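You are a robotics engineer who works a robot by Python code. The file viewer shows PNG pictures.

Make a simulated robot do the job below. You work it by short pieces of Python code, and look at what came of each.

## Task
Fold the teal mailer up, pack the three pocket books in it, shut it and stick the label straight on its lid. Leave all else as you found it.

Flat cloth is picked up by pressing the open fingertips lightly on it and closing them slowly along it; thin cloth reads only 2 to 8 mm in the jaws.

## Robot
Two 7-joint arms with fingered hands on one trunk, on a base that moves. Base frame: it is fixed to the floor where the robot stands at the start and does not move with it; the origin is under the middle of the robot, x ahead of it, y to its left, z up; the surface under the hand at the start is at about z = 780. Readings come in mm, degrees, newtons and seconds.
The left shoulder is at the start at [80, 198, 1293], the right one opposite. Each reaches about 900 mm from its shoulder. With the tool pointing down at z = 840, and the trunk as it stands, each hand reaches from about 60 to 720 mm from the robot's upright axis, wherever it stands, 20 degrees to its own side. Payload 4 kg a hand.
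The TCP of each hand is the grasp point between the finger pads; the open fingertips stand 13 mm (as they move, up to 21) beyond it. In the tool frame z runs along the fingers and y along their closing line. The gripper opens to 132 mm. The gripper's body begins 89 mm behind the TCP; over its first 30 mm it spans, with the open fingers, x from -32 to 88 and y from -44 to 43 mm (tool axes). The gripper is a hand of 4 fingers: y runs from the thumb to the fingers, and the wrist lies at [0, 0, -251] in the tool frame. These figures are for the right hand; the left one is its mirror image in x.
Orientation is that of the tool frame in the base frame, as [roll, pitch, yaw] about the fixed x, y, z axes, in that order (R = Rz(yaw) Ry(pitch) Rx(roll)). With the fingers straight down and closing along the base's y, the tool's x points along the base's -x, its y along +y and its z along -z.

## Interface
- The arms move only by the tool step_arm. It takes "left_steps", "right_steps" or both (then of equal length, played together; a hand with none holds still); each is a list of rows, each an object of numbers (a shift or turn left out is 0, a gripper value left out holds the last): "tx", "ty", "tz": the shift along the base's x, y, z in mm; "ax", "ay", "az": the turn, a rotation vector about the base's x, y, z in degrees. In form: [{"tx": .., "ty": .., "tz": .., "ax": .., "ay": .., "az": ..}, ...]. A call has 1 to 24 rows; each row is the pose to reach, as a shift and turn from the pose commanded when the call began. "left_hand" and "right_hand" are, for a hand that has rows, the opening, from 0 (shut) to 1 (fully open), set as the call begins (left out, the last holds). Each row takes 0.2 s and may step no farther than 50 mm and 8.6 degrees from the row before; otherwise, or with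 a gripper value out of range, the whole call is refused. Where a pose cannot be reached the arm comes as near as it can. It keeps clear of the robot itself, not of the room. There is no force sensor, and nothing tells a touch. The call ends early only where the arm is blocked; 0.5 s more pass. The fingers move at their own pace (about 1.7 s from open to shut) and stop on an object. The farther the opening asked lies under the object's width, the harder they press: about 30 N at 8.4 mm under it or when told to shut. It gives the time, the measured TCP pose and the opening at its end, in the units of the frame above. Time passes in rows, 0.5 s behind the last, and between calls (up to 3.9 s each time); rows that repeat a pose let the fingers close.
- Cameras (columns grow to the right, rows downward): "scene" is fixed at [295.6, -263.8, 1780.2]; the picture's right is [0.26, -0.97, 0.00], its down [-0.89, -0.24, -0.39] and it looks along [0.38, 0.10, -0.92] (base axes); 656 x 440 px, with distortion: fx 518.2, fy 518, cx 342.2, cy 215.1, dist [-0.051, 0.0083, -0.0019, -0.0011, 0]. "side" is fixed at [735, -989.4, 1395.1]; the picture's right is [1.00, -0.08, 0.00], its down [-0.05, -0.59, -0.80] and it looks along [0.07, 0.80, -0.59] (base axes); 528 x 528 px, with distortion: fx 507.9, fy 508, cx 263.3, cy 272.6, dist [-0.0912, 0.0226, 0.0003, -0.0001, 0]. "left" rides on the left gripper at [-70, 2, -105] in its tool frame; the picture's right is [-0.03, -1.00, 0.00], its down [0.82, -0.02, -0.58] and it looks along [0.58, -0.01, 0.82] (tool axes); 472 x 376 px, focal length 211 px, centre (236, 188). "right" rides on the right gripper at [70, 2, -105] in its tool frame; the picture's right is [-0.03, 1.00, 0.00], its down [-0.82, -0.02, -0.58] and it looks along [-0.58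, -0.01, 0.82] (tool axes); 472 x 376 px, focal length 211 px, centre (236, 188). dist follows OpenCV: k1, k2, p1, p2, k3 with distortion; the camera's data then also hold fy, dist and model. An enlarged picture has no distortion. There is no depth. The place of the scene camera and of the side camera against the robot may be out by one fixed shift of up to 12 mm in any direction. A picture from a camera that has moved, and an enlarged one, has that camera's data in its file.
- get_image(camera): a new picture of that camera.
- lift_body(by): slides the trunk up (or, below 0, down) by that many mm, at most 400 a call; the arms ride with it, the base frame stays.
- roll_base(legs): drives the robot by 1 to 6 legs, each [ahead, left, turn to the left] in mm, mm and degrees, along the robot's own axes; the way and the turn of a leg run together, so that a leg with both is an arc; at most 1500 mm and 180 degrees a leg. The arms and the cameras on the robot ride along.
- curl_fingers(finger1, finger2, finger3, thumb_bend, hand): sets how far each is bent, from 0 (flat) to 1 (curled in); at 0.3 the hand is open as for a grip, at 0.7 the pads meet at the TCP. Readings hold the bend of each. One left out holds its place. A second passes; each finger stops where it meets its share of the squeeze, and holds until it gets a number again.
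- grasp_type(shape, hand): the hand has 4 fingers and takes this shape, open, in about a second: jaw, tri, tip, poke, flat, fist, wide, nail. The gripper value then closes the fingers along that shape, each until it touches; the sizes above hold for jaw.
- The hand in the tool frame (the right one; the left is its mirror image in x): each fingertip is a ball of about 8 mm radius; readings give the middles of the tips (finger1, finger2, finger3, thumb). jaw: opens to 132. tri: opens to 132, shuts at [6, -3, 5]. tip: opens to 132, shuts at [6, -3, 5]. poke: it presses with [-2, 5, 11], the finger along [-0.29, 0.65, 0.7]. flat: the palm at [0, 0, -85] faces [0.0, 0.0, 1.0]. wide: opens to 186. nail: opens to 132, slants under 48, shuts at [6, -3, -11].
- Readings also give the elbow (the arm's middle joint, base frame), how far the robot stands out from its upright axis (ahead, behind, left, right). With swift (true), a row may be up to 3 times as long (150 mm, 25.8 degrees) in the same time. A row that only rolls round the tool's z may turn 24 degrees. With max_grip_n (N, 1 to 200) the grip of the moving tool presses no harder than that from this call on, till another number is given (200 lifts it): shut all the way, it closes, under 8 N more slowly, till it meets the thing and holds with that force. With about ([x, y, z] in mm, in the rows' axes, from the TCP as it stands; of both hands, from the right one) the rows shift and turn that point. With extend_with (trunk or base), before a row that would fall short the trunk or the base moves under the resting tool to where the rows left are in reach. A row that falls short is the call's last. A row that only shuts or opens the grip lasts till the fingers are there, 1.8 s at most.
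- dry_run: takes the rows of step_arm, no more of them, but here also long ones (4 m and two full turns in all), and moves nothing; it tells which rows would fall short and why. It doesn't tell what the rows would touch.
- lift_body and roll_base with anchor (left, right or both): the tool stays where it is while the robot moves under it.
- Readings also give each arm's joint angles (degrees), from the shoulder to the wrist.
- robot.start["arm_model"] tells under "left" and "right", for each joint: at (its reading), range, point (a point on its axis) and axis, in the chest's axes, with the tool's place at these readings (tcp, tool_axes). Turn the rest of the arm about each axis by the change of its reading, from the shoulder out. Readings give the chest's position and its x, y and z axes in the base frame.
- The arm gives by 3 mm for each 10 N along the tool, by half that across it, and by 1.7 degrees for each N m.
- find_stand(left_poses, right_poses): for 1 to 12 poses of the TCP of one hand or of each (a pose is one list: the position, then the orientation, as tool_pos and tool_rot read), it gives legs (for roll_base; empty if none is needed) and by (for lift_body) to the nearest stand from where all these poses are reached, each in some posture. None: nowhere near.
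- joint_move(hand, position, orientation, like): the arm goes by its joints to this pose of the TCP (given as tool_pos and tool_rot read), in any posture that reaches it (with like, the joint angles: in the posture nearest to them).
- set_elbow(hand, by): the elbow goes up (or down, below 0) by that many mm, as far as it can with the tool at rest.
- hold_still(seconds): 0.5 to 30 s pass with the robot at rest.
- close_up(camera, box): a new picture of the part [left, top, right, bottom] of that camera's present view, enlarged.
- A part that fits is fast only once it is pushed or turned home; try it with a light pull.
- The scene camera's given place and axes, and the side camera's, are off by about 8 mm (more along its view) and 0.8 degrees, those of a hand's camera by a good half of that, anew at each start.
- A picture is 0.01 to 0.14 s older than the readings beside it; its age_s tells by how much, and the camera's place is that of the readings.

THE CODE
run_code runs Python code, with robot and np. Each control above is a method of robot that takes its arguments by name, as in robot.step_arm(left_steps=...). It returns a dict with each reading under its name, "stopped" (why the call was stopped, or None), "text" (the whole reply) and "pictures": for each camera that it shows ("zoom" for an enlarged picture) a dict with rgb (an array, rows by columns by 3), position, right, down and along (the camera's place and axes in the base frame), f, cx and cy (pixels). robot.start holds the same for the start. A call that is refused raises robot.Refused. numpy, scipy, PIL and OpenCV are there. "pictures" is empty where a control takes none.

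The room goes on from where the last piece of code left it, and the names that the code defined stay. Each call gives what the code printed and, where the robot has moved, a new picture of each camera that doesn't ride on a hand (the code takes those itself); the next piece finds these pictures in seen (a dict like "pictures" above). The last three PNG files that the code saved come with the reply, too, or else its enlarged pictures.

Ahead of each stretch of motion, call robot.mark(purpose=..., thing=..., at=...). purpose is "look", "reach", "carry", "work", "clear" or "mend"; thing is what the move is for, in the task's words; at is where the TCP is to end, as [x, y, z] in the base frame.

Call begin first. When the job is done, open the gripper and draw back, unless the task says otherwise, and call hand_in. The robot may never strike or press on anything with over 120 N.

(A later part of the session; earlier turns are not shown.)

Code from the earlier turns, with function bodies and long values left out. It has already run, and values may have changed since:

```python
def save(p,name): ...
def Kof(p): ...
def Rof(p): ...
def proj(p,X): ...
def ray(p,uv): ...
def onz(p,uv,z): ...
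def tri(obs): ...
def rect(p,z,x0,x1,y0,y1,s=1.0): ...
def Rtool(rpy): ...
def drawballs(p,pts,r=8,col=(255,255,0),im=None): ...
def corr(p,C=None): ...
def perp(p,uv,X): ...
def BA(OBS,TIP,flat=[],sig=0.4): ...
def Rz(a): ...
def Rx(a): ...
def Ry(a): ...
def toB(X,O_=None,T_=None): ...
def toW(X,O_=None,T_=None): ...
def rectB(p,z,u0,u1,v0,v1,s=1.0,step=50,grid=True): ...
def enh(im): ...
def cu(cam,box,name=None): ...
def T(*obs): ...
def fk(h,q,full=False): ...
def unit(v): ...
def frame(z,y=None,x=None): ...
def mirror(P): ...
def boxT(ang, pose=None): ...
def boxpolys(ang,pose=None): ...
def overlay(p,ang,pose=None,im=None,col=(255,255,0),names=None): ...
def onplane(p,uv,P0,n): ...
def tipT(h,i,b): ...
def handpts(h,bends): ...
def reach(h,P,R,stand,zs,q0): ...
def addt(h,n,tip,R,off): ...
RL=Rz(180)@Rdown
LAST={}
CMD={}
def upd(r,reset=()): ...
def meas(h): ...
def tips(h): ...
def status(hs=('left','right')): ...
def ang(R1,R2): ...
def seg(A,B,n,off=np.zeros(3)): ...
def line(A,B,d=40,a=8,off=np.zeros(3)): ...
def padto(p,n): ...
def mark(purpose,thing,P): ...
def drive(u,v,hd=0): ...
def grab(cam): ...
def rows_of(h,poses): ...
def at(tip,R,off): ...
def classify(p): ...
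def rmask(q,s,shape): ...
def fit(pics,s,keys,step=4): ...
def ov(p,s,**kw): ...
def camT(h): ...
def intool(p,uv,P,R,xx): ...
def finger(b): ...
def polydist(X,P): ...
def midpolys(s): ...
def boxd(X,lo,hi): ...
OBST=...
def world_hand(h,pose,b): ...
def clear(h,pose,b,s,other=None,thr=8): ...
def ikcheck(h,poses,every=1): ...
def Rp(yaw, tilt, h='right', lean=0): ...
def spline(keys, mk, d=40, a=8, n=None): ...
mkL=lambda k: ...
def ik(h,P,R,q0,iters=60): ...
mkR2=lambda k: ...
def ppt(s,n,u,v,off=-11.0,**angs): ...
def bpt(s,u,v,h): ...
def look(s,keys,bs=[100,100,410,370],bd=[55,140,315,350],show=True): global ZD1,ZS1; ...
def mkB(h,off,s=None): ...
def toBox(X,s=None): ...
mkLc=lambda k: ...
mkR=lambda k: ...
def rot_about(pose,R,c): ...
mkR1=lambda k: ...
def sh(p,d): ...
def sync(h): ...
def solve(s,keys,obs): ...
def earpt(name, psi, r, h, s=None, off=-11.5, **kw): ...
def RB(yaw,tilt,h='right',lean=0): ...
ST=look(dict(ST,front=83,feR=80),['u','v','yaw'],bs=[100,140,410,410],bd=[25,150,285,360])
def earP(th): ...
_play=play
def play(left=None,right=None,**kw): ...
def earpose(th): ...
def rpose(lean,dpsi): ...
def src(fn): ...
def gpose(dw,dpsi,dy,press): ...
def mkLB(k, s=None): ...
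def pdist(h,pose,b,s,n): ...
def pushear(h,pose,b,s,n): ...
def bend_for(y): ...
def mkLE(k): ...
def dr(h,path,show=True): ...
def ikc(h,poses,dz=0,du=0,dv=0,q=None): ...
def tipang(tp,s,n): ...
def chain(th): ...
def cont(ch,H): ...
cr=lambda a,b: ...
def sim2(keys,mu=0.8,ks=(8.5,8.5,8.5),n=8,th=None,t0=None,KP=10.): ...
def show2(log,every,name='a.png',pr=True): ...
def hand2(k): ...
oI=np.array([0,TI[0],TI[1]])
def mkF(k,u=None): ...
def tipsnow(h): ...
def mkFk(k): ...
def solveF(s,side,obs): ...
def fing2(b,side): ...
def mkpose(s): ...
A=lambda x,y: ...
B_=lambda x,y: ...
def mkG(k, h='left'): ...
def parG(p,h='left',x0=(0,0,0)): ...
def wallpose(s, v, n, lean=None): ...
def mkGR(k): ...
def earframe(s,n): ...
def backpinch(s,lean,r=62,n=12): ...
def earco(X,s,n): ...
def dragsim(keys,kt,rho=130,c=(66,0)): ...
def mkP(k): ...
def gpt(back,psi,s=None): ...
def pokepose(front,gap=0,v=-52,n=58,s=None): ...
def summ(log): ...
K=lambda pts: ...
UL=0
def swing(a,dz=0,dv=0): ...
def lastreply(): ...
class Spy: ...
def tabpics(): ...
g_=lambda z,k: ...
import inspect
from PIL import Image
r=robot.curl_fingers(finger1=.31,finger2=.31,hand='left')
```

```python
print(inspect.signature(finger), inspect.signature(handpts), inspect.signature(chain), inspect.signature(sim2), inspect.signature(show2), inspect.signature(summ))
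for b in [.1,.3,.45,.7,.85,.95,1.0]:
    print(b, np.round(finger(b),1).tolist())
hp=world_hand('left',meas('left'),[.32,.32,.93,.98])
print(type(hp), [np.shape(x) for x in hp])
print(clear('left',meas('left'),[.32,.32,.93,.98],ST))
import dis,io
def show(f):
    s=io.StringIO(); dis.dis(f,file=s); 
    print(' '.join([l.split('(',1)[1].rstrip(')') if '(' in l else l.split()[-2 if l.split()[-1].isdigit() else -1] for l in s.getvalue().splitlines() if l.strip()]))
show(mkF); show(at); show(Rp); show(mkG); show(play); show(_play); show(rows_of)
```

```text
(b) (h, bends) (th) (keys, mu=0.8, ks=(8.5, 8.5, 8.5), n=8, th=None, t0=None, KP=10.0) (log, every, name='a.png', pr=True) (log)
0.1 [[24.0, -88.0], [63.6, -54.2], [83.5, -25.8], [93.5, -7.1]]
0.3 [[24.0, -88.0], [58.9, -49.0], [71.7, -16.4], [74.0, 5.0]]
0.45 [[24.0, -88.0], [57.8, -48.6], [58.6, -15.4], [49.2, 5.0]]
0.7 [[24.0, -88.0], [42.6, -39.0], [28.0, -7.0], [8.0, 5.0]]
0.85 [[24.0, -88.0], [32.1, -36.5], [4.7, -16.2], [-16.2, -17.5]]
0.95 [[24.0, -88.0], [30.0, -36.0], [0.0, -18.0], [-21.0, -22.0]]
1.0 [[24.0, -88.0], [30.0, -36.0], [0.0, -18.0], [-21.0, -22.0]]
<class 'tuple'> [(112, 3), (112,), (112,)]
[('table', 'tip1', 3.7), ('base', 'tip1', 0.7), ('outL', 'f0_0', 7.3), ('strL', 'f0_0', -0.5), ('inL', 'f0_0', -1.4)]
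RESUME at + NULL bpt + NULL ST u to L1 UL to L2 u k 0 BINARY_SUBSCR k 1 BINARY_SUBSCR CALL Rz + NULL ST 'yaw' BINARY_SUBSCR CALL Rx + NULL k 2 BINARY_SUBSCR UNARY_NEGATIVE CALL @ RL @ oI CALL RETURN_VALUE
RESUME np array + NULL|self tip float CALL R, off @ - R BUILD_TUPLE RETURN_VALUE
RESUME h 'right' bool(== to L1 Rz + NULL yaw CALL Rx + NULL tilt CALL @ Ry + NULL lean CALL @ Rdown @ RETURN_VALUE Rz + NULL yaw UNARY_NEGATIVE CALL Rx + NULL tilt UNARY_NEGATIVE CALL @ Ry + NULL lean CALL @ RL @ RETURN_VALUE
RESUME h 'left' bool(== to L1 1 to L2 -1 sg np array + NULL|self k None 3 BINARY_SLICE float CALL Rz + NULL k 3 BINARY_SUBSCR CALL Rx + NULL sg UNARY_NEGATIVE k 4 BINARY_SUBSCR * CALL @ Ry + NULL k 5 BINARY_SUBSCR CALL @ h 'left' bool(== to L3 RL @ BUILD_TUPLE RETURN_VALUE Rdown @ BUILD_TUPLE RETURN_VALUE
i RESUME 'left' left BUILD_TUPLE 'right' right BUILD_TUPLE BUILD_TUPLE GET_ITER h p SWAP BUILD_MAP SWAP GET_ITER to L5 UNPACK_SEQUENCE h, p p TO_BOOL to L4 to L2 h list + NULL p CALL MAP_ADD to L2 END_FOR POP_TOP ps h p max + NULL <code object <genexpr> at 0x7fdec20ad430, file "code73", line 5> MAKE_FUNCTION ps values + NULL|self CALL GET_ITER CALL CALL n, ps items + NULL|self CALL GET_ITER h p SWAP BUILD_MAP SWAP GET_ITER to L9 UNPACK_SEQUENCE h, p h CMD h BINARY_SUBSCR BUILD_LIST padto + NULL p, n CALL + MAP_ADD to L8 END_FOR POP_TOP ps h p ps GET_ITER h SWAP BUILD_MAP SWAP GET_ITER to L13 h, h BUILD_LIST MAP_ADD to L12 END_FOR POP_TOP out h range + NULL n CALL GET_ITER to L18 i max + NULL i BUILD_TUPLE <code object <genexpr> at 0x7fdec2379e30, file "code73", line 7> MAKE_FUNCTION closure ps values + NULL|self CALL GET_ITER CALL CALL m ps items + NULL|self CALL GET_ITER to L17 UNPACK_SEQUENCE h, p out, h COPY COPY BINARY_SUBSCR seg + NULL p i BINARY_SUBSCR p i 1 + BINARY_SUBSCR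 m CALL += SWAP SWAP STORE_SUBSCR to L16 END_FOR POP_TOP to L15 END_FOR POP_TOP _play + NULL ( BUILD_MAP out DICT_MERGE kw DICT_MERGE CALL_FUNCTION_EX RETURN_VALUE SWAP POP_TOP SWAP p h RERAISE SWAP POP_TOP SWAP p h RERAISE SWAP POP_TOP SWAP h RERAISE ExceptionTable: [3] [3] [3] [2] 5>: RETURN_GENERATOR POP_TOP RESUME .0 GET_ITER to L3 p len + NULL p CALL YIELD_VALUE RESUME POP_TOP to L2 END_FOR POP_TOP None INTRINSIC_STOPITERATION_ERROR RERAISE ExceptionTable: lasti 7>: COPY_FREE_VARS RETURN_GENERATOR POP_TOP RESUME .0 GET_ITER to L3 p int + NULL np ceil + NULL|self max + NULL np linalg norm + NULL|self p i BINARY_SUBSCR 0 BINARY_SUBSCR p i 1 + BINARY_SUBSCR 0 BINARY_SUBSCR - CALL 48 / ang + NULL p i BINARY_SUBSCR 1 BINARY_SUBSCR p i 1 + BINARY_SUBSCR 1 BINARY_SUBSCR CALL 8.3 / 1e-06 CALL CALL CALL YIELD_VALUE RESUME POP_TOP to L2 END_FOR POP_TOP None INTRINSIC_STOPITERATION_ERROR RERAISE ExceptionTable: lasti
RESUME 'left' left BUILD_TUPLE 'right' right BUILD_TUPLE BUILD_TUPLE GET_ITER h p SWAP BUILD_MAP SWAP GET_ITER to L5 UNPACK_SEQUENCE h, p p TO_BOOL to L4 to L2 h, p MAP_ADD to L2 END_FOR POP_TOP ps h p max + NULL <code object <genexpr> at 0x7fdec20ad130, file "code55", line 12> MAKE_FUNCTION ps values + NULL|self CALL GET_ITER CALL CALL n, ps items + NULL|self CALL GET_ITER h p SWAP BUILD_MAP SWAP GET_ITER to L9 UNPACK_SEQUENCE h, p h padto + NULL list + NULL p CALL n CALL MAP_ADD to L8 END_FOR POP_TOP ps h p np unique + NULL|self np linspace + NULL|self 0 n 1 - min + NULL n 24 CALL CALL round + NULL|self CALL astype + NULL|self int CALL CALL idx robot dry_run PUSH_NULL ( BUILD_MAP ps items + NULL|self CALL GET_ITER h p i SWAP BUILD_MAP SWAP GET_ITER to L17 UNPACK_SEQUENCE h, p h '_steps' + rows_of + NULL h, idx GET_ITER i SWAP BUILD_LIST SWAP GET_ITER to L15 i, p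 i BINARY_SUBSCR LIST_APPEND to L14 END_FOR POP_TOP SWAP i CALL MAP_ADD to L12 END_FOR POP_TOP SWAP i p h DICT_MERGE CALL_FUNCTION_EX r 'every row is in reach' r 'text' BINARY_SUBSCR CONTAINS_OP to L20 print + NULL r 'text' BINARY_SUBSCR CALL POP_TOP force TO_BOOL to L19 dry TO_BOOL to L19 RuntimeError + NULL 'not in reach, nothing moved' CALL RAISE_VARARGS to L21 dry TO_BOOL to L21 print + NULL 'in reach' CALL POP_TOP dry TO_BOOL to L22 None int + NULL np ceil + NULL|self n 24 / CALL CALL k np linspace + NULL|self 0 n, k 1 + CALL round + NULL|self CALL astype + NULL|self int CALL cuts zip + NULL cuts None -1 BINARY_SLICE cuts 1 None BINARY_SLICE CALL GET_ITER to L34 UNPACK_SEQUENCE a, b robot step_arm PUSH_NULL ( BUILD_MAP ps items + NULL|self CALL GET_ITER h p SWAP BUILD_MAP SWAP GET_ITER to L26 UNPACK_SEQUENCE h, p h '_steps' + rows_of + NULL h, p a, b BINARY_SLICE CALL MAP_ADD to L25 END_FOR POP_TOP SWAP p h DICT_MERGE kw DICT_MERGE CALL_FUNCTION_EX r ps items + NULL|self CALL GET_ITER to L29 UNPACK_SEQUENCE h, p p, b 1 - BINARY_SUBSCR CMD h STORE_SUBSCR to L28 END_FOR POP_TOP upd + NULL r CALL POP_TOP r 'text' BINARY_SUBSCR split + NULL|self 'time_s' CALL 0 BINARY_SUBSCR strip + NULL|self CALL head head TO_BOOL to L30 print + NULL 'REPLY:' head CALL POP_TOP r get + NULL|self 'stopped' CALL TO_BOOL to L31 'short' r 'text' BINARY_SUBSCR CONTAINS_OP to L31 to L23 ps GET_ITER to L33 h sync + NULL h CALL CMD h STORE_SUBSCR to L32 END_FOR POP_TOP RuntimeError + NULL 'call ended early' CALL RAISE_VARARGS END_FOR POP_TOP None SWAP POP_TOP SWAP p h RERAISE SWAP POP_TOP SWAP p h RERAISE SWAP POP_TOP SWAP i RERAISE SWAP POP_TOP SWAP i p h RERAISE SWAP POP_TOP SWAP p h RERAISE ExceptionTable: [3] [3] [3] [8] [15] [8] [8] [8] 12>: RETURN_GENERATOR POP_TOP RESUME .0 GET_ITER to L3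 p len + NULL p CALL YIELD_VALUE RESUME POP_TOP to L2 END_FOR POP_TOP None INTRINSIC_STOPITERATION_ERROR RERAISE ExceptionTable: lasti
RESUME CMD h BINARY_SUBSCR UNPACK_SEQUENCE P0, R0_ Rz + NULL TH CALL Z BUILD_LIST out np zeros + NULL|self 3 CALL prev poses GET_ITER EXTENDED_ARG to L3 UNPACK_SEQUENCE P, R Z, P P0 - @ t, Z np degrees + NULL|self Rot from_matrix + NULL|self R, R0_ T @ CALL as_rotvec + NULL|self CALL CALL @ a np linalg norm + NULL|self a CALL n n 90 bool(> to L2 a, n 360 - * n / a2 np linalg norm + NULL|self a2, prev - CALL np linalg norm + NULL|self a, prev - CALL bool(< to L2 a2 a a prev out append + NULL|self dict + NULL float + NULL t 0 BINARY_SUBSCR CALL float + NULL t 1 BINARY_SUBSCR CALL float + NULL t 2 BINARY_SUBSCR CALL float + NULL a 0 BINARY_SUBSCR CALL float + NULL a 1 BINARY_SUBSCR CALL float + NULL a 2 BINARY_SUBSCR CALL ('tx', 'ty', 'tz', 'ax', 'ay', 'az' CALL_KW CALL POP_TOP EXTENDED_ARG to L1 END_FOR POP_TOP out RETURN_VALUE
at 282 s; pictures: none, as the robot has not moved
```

```python
oT=np.array([0,71,5.])
def mkT(k): # box v,h of inner tips, tilt inward
    return at(bpt(ST,0,k[0],k[1]), Rz(ST['yaw'])@Rx(-k[2])@RL, oT)
P0=CMD['left']; print(toBox(P0[0]+P0[1]@oT))
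keys=[(101.5,8,-17),(98,35,-16),(99,75,-14),(106,96,-12),(118,97,-11),(120,90,-11)]
path=spline(keys,mkT,d=25,a=8)+[mkT((120,84,-11)),mkT((120,78,-11))]
for p in path: print(toBox(p[0]+p[1]@oT).round(1),clear('left',p,[.32,.32,.93,.98],ST,thr=5))
mark('work','teal mailer: press left side wall top home',path[-1][0])
play(left=path)
status(('left',)); print([toBox(t).round(1) for t in tips('left')])
tabpics()
```

```text
[ -0.   101.91   6.6 ]
[ 0.  98.2 29.7] []
[ 0.  98.2 51.7] []
[ 0.  98.9 73.7] []
[  0.  104.3  94.7] []
[  0. 120.  90.] [('strL', 'tip0', 3.7)]
[  0. 120.  84.] [('outL', 'tip0', -0.3), ('strL', 'tip0', -2.3), ('inL', 'tip0', 1.0)]
[  0. 120.  78.] [('beL', 'tip1', 3.8), ('outL', 'tip0', -5.3), ('strL', 'tip0', -8.3), ('inL', 'tip1', -3.0)]
left P [-102.6  118.2  884.6] err [-0.  -1.2  5.1] roterr [-0.9 -0.5 -0.4] gap 46.7 bend [0.32, 0.31, 0.93, 0.98] 
  q [-15.8, 7.0, 58.2, 46.7, 100.8, 158.7, 47.6] 
  tips [[-100.9, 47.0, 866.5], [-66.3, 55.9, 867.3], [-78.6, 98.0, 911.9], [-113.2, 83.6, 914.0]]
t 283.6 chest [-638.4   11.2 1255.7]
[array([-18. , 118.6,  83.5]), array([ 17.8, 117.8,  84.3]), array([ 17.2, 161.6, 128.9]), array([-19.9, 157.2, 131. ])]
at 284 s; pictures: scene, side, a.png, b.png, c.png
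```

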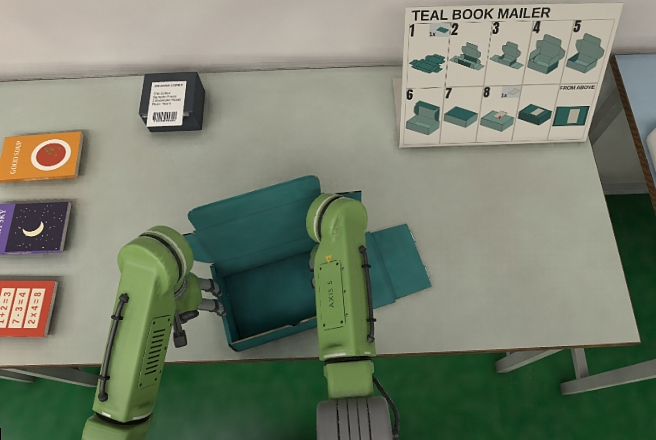

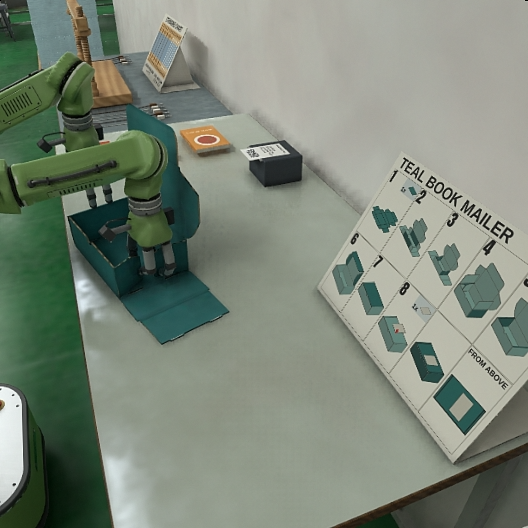

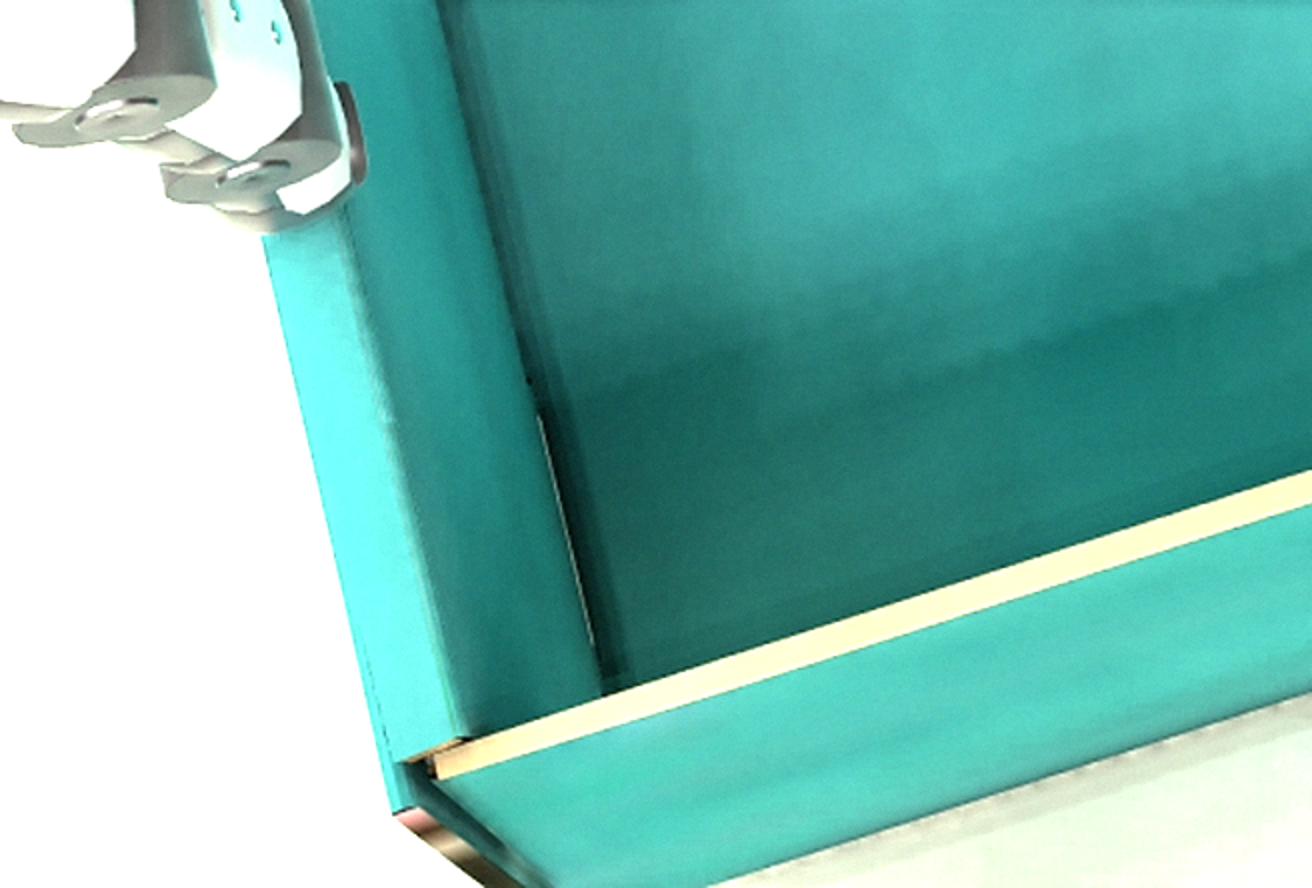

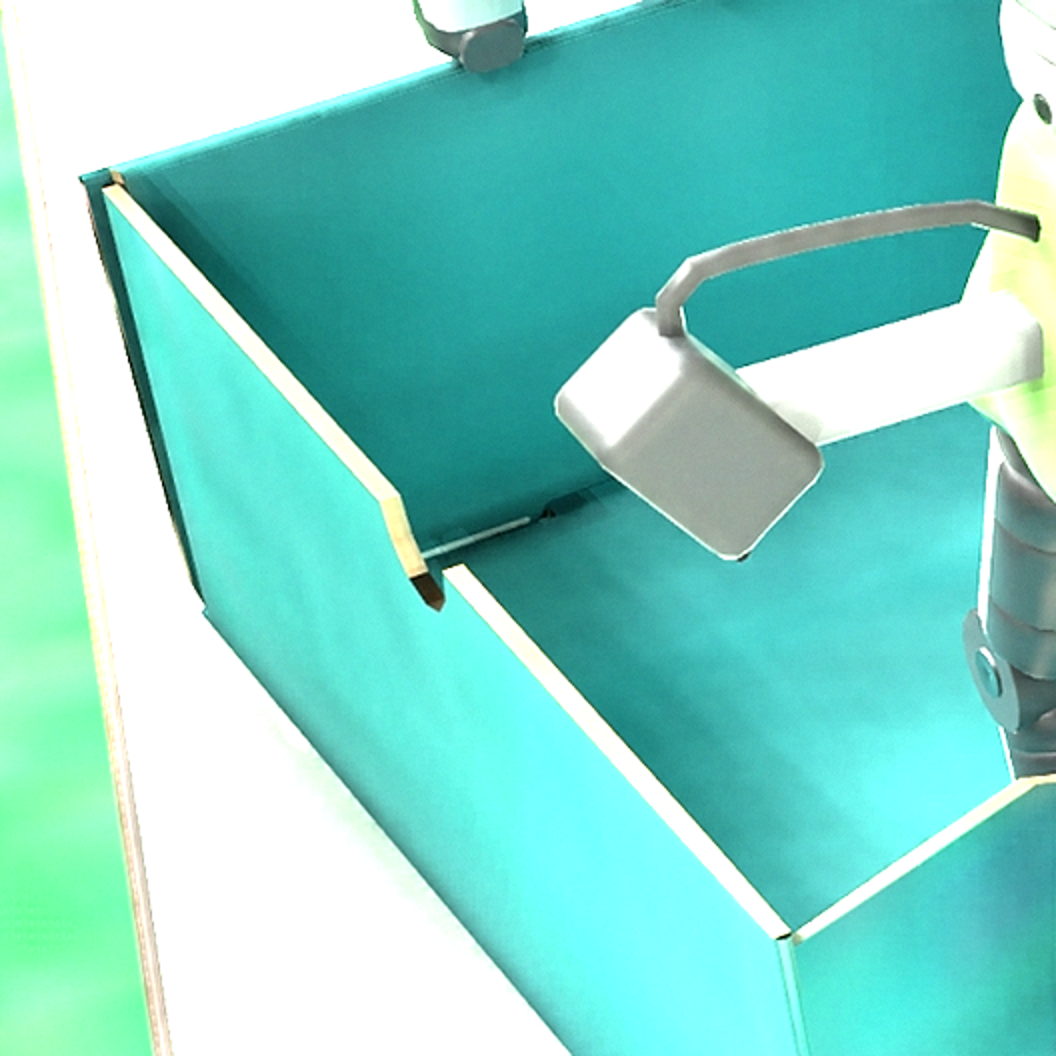

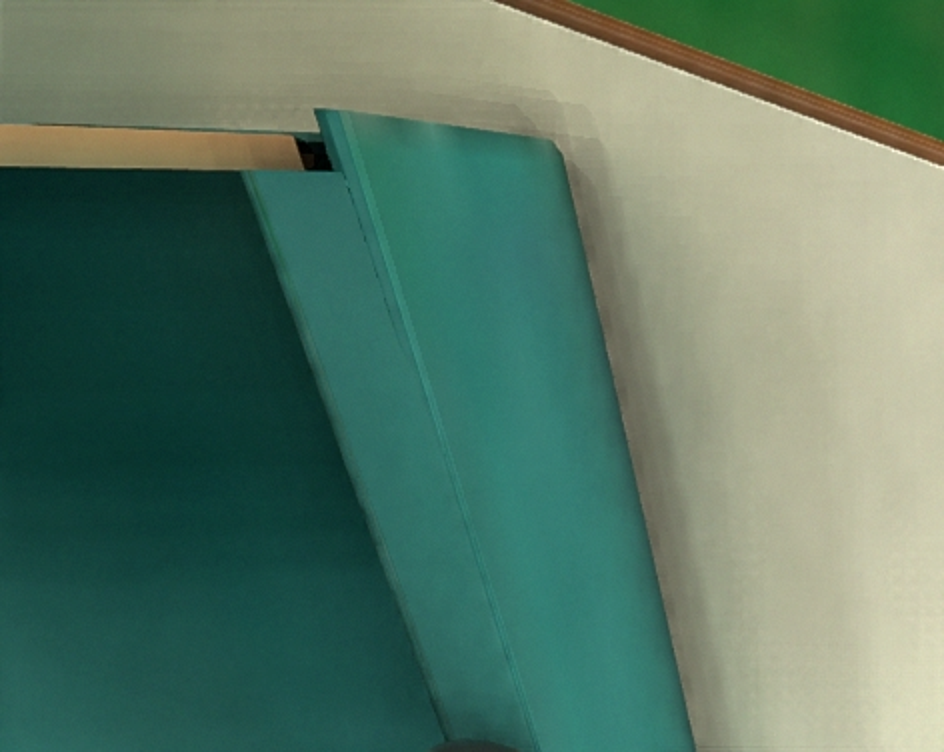

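```python
z=cu('scene',[205,265,275,355]); Image.fromarray(np.clip(z['rgb']*3.0,0,255).astype('uint8')).resize((1312,880)).save('a.png')
z=cu('side',[85,210,165,270]); Image.fromarray(np.clip(z['rgb']*3.0,0,255).astype('uint8')).resize((1056,1056)).save('b.png')
p=grab('left'); Image.fromarray(np.clip(p['rgb']*1.6,0,255).astype('uint8')).resize((1416,1128)).save('c.png')
```

```text
at 284 s; pictures: a.png, b.png, c.png
```

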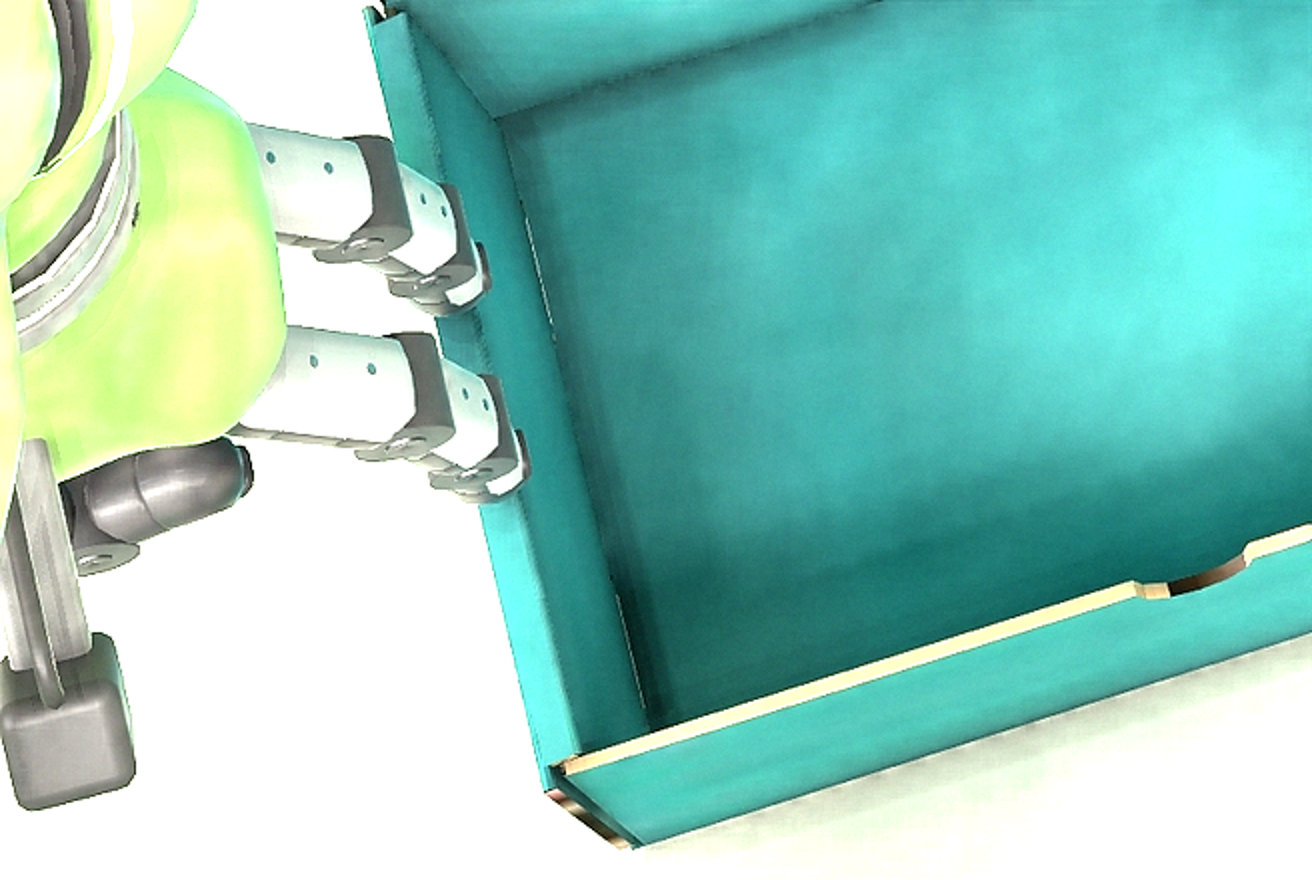

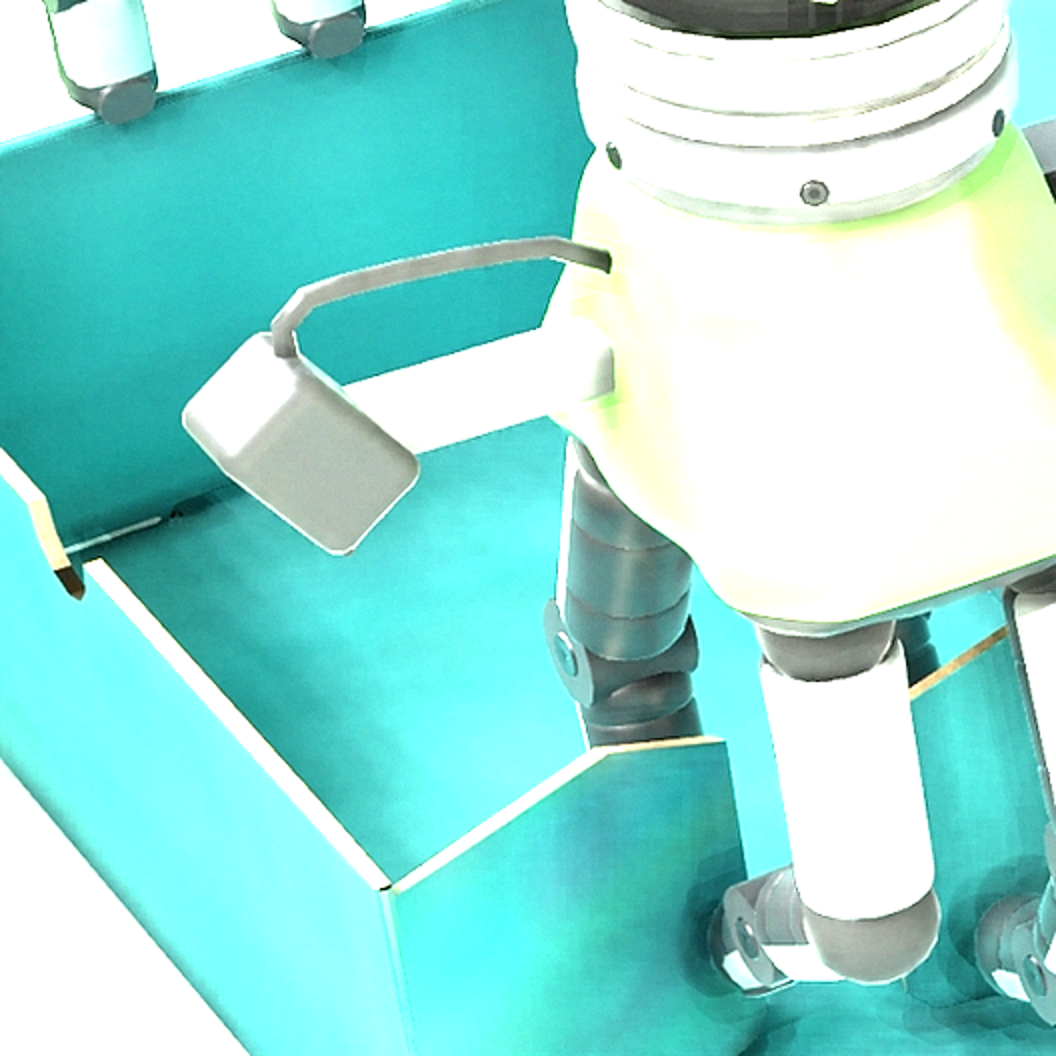

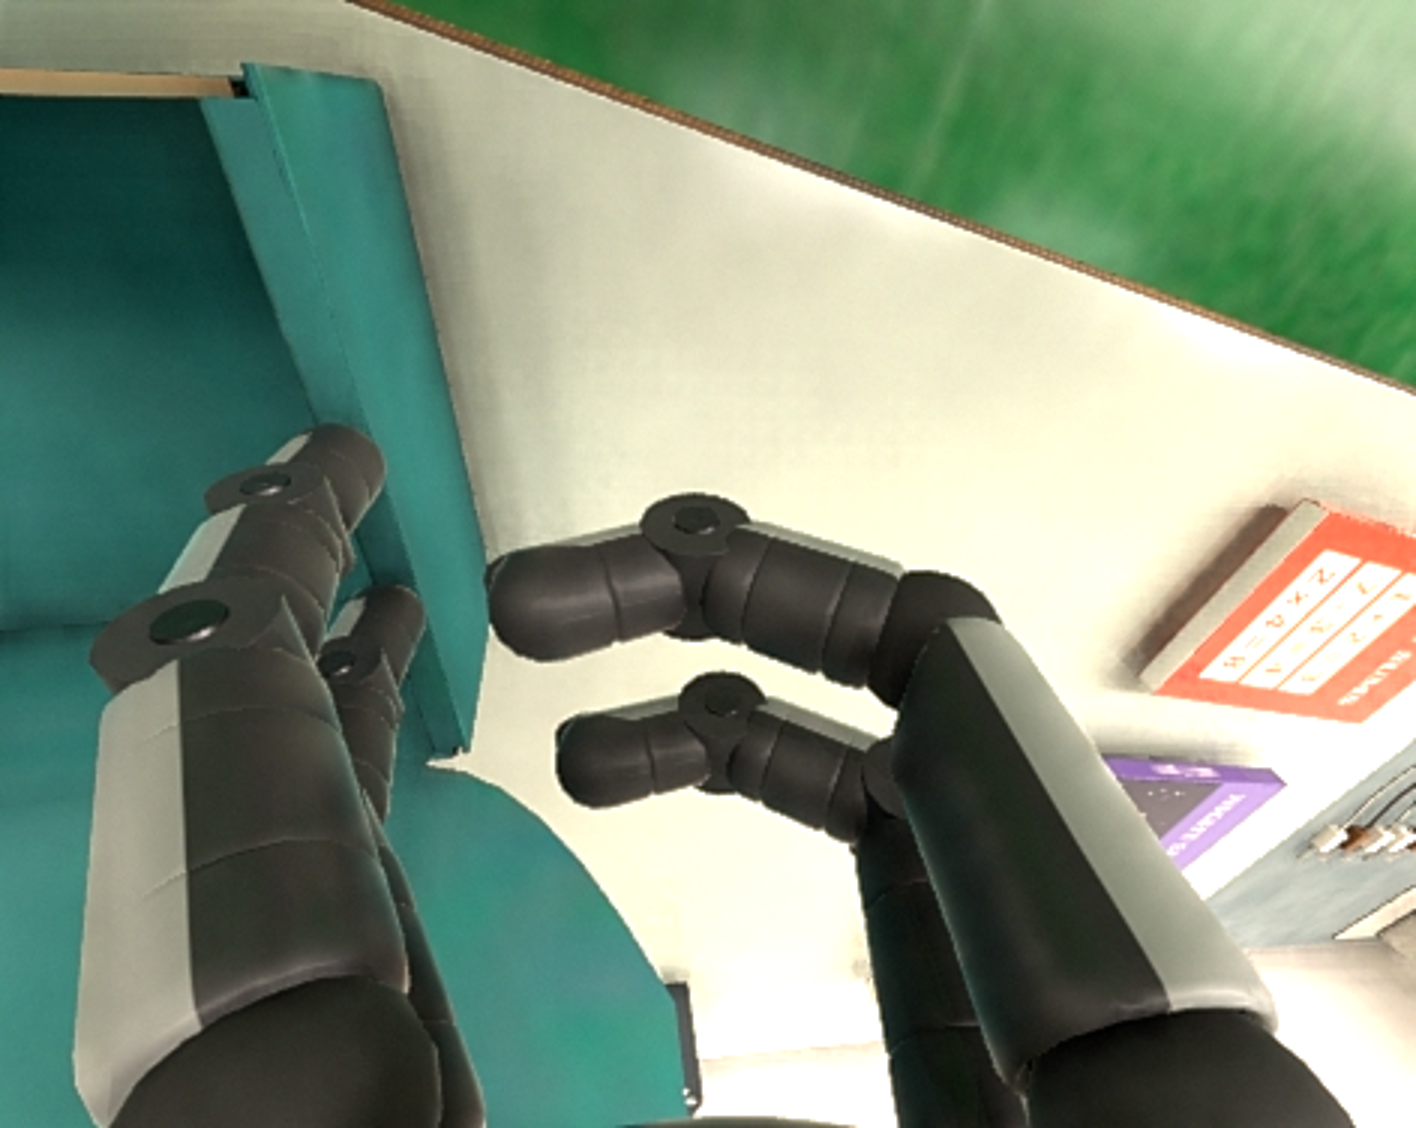

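```python
def mkBL(k): # left TCP in box coordinates: u,v,h,tilt inward
    return (bpt(ST,k[0],k[1],k[2]), Rz(ST['yaw'])@Rx(-k[3])@RL)
P0=CMD['left']; k0=list(toBox(P0[0]))+[-11]; print(np.round(k0,1))
keys=[k0,(0,186,118,-9),(0,150,122,-4),(0,85,116,0),(0,48,85,0),(0,44,45,0),(0,44,22,0)]
path=spline(keys,mkBL,d=36,a=8)+[mkBL((0,44,13,0)),mkBL((0,44,4.5,0))]
for i,p in enumerate(path):
    f=min(1,(i+1)*0.2/1.2)
    b=[.32+f*.2]*2+[.95-f*.43]*2
    print(toBox(p[0]).round(1),clear('left',p,b,ST,other=world_hand('right',meas('right'),LAST['right_bend']),thr=8))
print([toBox(t).round(1) for t in tips('right')], toBox(CMD['right'][0]))
play(left=path,dry=True)
```

```text
[  0.  188.7  96.5 -11. ]
Traceback (most recent call last):
  File "code170", line 9, in <module>
    print(toBox(p[0]).round(1),clear('left',p,b,ST,other=world_hand('right',meas('right'),LAST['right_bend']),thr=8))
                               ~~~~~^^^^^^^^^^^^^^^^^^^^^^^^^^^^^^^^^^^^^^^^^^^^^^^^^^^^^^^^^^^^^^^^^^^^^^^^^^^^^^^^
  File "code33", line 26, in clear
    Y,r2,lb2=world_hand('left' if h=='right' else 'right',*other); D=np.linalg.norm(X[:,None]-Y[None],axis=2)-r[:,None]-r2[None]; i,j=np.unravel_index(D.argmin(),D.shape); out.append(('other:'+lb2[j],lb[i],round(float(D[i,j])-25,1)))
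             ~~~~~~~~~~^^^^^^^^^^^^^^^^^^^^^^^^^^^^^^^^^^^^^^^^^^
TypeError: world_hand() takes 3 positional arguments but 4 were given
at 284 s; pictures: none, as the robot has not moved
```

```python
for i,p in enumerate(path):
    f=min(1,(i+1)*0.2/1.2)
    b=[.32+f*.2]*2+[.95-f*.43]*2
    print(toBox(p[0]).round(1),clear('left',p,b,ST,other=(meas('right'),LAST['right_bend']),thr=8))
print([toBox(t).round(1) for t in tips('right')], toBox(CMD['right'][0]))
play(left=path,dry=True)
```

```text
[  0.  175.  120.6] []
[  0.  141.  121.9] []
[  0.  107.2 119.4] []
[ -0.   74.2 112. ] []
[-0.  49.6 89.4] []
[-0.  44.3 56. ] [('strL', 'f3_1', 7.6), ('inL', 'f3_1', 6.3), ('other:f0_0', 'f0_1', 3.3)]
[-0. 44. 22.] [('strL', 'f2_0', 5.0), ('inL', 'f2_0', 1.9), ('other:f0_0', 'f0_0', -2.9)]
[-0. 44. 13.] [('table', 'tip0', 3.0), ('base', 'tip0', 0.0), ('feL', 'f3_0', 7.6), ('beL', 'f2_0', 7.6), ('inL', 'f2_0', 1.9), ('other:f0_0', 'f0_0', -4.0)]
[-0.  44.   4.5] [('table', 'tip0', -5.5), ('base', 'tip0', -8.5), ('feL', 'f3_0', 7.6), ('beL', 'f2_0', 7.6), ('inL', 'f2_0', 1.9), ('other:f0_0', 'f0_0', -3.3)]
[array([-13.9, -78.6,   9.5]), array([ 22.4, -95.5,  13.9]), array([  21.7, -109.4,   15.2]), array([-12.3, -91.5,  22.5])] [   2.35 -106.16    2.64]
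in reach
at 284 s; pictures: scene, side
```

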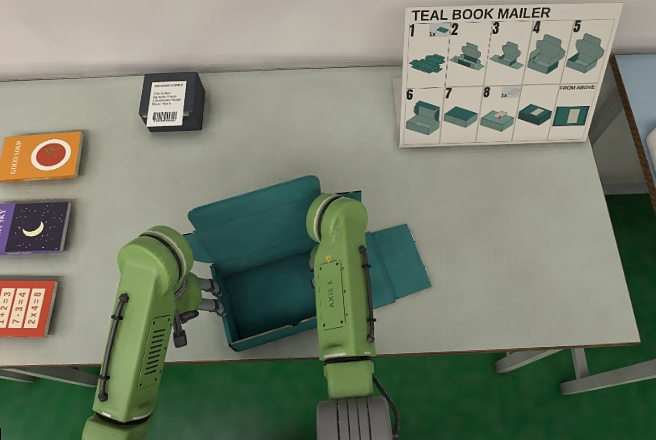

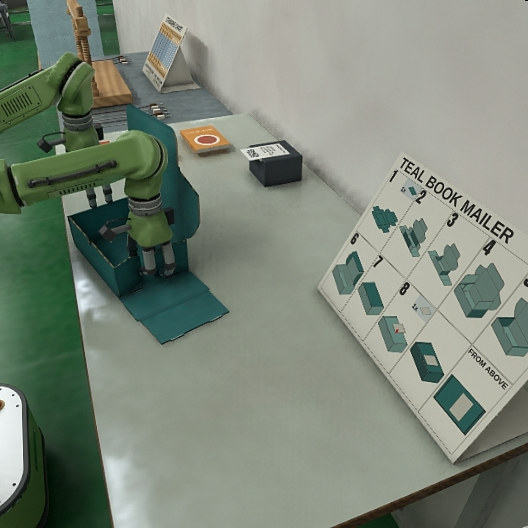

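```python
for j in robot.start['arm_model']['left']['joints'] if 'joints' in robot.start['arm_model']['left'] else []: print(j)
print(robot.start['arm_model']['left'].keys())
def mkBL(k,s=None): # left TCP in box coordinates: u,v,h,tilt inward, yaw rel. box
    s=s or ST
    return (bpt(s,k[0],k[1],k[2]), Rz(s['yaw'])@Rx(-k[3])@Rz(k[4])@RL)
k0=list(toBox(P0[0]))+[-11,0]
keys=[k0,(-3,186,118,-9,-6),(-12,160,124,-4,-35),(-10,110,118,0,-70),(-5,76,92,0,-88),(-3,72,50,0,-90),(-3,72,22,0,-90)]
path=spline(keys,mkBL,d=36,a=8)+[mkBL((-3,72,13,0,-90)),mkBL((-3,72,4.5,0,-90))]
for i,p in enumerate(path):
    f=min(1,(i+1)*0.2/1.2)
    b=[.32+f*.14]*2+[.95-f*.49]*2
    print(toBox(p[0]).round(1),clear('left',p,b,ST,other=(meas('right'),LAST['right_bend']),thr=8))
S2=dict(ST,u=-110,v=60,yaw=-18)
dr('left',[path[3],path[8],path[-1],mkBL((-3,72,4.5,0,-90),S2)])
print(ikc('left',path+line(path[-1],mkBL((-3,72,4.5,0,-90),S2))))
```

```text
dict_keys(['at', 'range', 'point', 'axis', 'slides', 'tcp', 'tool_axes'])
[ -3.5 185.3 118.5] []
[ -6.6 180.2 121.3] []
[ -9.4 173.6 123. ] []
[-11.4 166.2 123.8] []
[-12.  158.2 124. ] []
[-11.8 149.1 123.6] []
[-11.5 138.9 122.6] []
[-11.  127.8 121.2] []
[-10.4 116.  119.2] []
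[ -9.4 103.3 116. ] []
[ -7.6  89.2 108.3] []
[-4.7 75.3 89.2] []
[-3.1 72.1 55.7] [('front', 'f0_1', 1.9)]
[-3. 72. 22.] [('front', 'f0_0', 0.5)]
[-3. 72. 13.] [('table', 'tip0', 3.0), ('base', 'tip0', 0.0), ('front', 'f0_0', 1.2)]
[-3.  72.   4.5] [('table', 'tip0', -5.5), ('base', 'tip0', -8.5), ('front', 'f0_0', 1.9)]
17 every row is in reach
  [-105.  115.  902.] [-16.   3.  79.  24. 116. 143.  55.] 0.0 0.0 elbow [-387.  160. 1099.]
  [-107.  109.  904.] [-16.   2.  80.  26. 117. 144.  48.] 0.0 0.0 elbow [-389.  161. 1099.]
  [-108.  102.  906.] [-16.   1.  80.  27. 118. 144.  41.] 0.0 0.0 elbow [-391.  160. 1098.]
  [-107.   95.  907.] [-16.   1.  80.  27. 119. 143.  35.] 0.0 0.0 elbow [-391.  159. 1097.]
  [-106.   87.  907.] [-17.   2.  79.  27. 121. 142.  29.] 0.0 0.0 elbow [-390.  158. 1097.]
  [-103.   78.  907.] [-17.   3.  78.  27. 123. 141.  23.] 0.0 0.0 elbow [-388.  156. 1097.]
  [-100.   68.  906.] [-18.   4.  77.  27. 125. 140.  17.] 0.0 0.0 elbow [-385.  153. 1096.]
  [-97.  58. 904.] [-18.   5.  75.  27. 127. 139.  12.] 0.0 0.0 elbow [-382.  150. 1096.]
  [-93.  47. 902.] [-19.   7.  73.  27. 128. 137.   7.] 0.0 0.0 elbow [-378.  145. 1096.]
  [-89.  35. 899.] [-20.   9.  70.  27. 129. 136.   1.] 0.0 0.0 elbow [-372.  139. 1096.]
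  [-83.  21. 891.] [-21.  13.  66.  27. 130. 134.  -4.] 0.0 0.0 elbow [-365.  132. 1094.]
  [-76.   9. 872.] [-22.  16.  58.  30. 132. 132.  -8.] 0.0 0.0 elbow [-358.  125. 1083.]
  [-74.   6. 839.] [-23.  18.  47.  37. 134. 129.  -8.] 0.0 0.0 elbow [-356.  124. 1059.]
  [-74.   6. 805.] [-23.  23.  30.  49. 134. 128.  -7.] 0.0 0.0 elbow [-356.  124. 1028.]
  [-74.   6. 796.] [-23.  25.  23.  54. 134. 128.  -7.] 0.0 0.0 elbow [-356.  124. 1019.]
  [-74.   6. 788.] [-23.  28.  16.  58. 134. 128.  -7.] 0.0 0.0 elbow [-356.  124. 1010.]
  [-77.  31. 788.] [-20.  21.  25.  55. 134. 128. -16.] 0.0 0.0 elbow [-364.  137. 1010.]
  [-81.  55. 788.] [-18.  16.  32.  54. 134. 128. -26.] 0.0 0.0 elbow [-372.  149. 1010.]
  [-84.  80. 788.] [-15.  12.  37.  52. 134. 128. -35.] 0.0 0.0 elbow [-379.  160. 1010.]
  [-87. 105. 788.] [-12.   9.  42.  52. 134. 128. -44.] 0.0 0.0 elbow [-386.  170. 1010.]
  [-91. 129. 788.] [-10.   6.  45.  51. 134. 128. -54.] 0.0 0.0 elbow [-392.  180. 1010.]
None
at 284 s; pictures: scene, side
```

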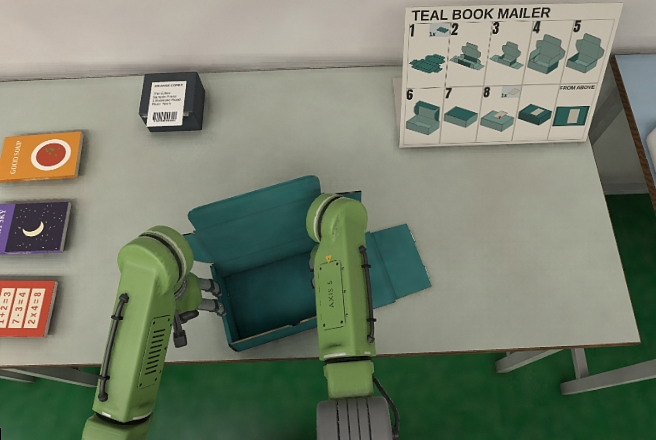

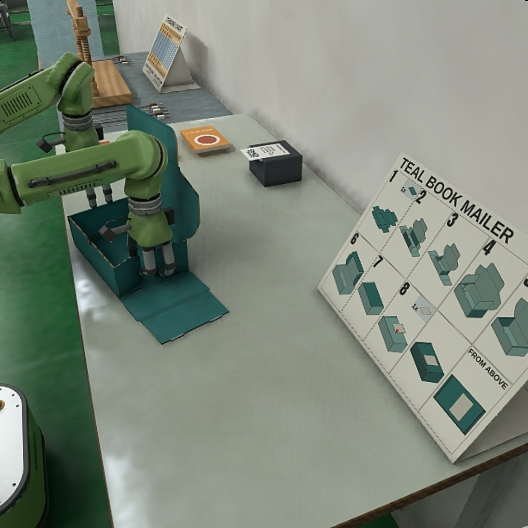

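```python
ST['front']=92
keys=[k0,(-3,186,118,-9,-6),(-12,160,124,-4,-35),(-8,110,118,0,-70),(-1,75,92,0,-88),(0,70,50,0,-90),(0,70,22,0,-90)]
path=spline(keys,mkBL,d=36,a=8)+[mkBL((0,70,13,0,-90)),mkBL((0,70,4.5,0,-90))]
for i,p in enumerate(path[-6:]):
    print(toBox(p[0]).round(1),clear('left',p,[.52]*4,ST,other=(meas('right'),LAST['right_bend']),thr=8))
mark('reach','teal mailer: hold its floor',path[-1][0])
play(left=path,left_hand=0.45)
status(); print([toBox(t).round(1) for t in tips('left')])
```

```text
[ -4.1  88.8 108.3] []
[-0.8 74.2 89.1] []
[-0.  70.1 55.7] []
[-0. 70. 22.] []
[-0. 70. 13.] [('table', 'tip0', 3.0), ('base', 'tip0', 0.0)]
[-0.  70.   4.5] [('table', 'tip0', -5.5), ('base', 'tip0', -8.5)]
STOPPED stopped in row 15 (left hand): the arm was blocked; the commanded pose is now the measured one
Traceback (most recent call last):
  File "code173", line 7, in <module>
    play(left=path,left_hand=0.45)
    ~~~~^^^^^^^^^^^^^^^^^^^^^^^^^^
  File "code73", line 9, in play
    return _play(**out,**kw)
  File "code55", line 28, in play
    raise RuntimeError('call ended early')
RuntimeError: call ended early
at 288 s; pictures: scene, side
```

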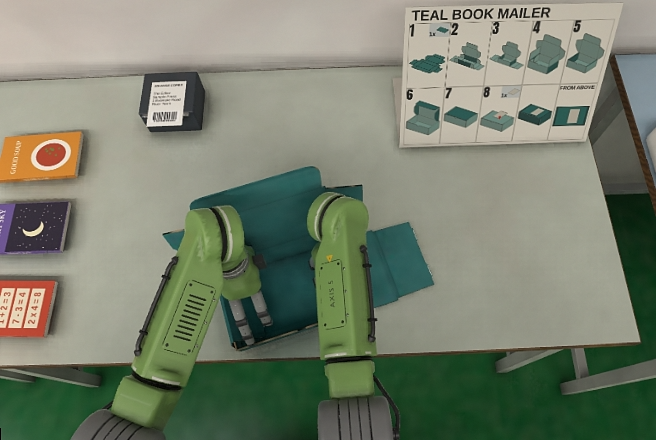

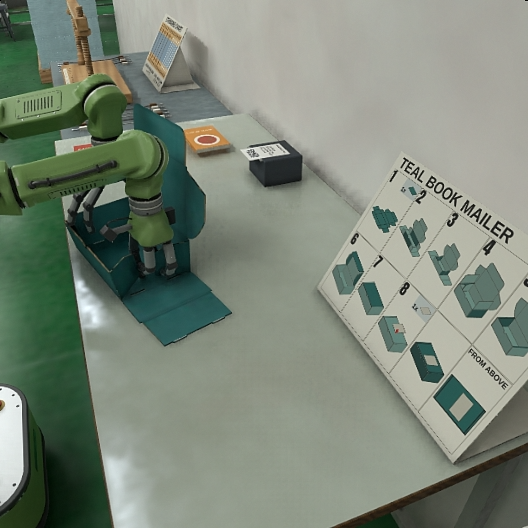

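```python
status(); print(LAST['left_shape'],LAST['left_fingertips'],[toBox(t).round(1) for t in tips('left')], toBox(meas('left')[0]))
z=cu('scene',[150,160,400,370]); Image.fromarray(np.clip(z['rgb']*1.8,0,255).astype('uint8')).resize((1312,880)).save('a.png')
z=cu('side',[50,100,240,350]); Image.fromarray(np.clip(z['rgb']*1.8,0,255).astype('uint8')).resize((1056,1056)).save('b.png')
p=grab('left'); q=grab('right')
W=Image.new('RGB',(944*2,752))
W.paste(Image.fromarray(p['rgb']).resize((944,752)),(0,0)); W.paste(Image.fromarray(q['rgb']).resize((944,752)),(944,0)); W.save('hands.png')
```

```text
left P [-58.6  -2.3 849.4] err [-1.4 -5.6 -0.1] roterr [-3.   1.3 -1. ] gap 120.4 bend [0.15, 0.25, 0.45, 0.39] 
  q [-20.9, 26.0, 45.5, 27.8, 137.9, 128.9, -10.8] 
  tips [[-149.4, -5.7, 862.3], [-131.0, -38.5, 854.8], [-7.4, -8.6, 840.3], [-14.2, 27.1, 839.4]]
right P [ -14.8 -163.9  798.8] err [ 5.7 -0.1 13.2] roterr [ 1.6  0.1 -0.9] gap 6.7 bend [0.62, 0.72, 0.73, 0.97] 
  q [-2.2, 26.3, 36.6, 31.6, 141.1, 118.5, 37.0] 
  tips [[-38.4, -148.7, 792.2], [0.3, -151.4, 798.6], [3.3, -165.0, 799.8], [-35.9, -150.0, 814.6]]
t 287.1 chest [-631.5    7.9 1259. ]
wide [[-18.0, 89.8, -5.0], [18.0, 79.0, 2.3], [18.1, -48.9, 5.0], [-18.2, -50.8, 4.9]] [array([-78.9,  80.9,  79.3]), array([-70.1,  44.4,  71.8]), array([56.9, 39.7, 57.3]), array([60.1, 76. , 56.4])] [ 9.36 59.67 66.4 ]
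at 288 s; pictures: a.png, b.png, hands.png
```

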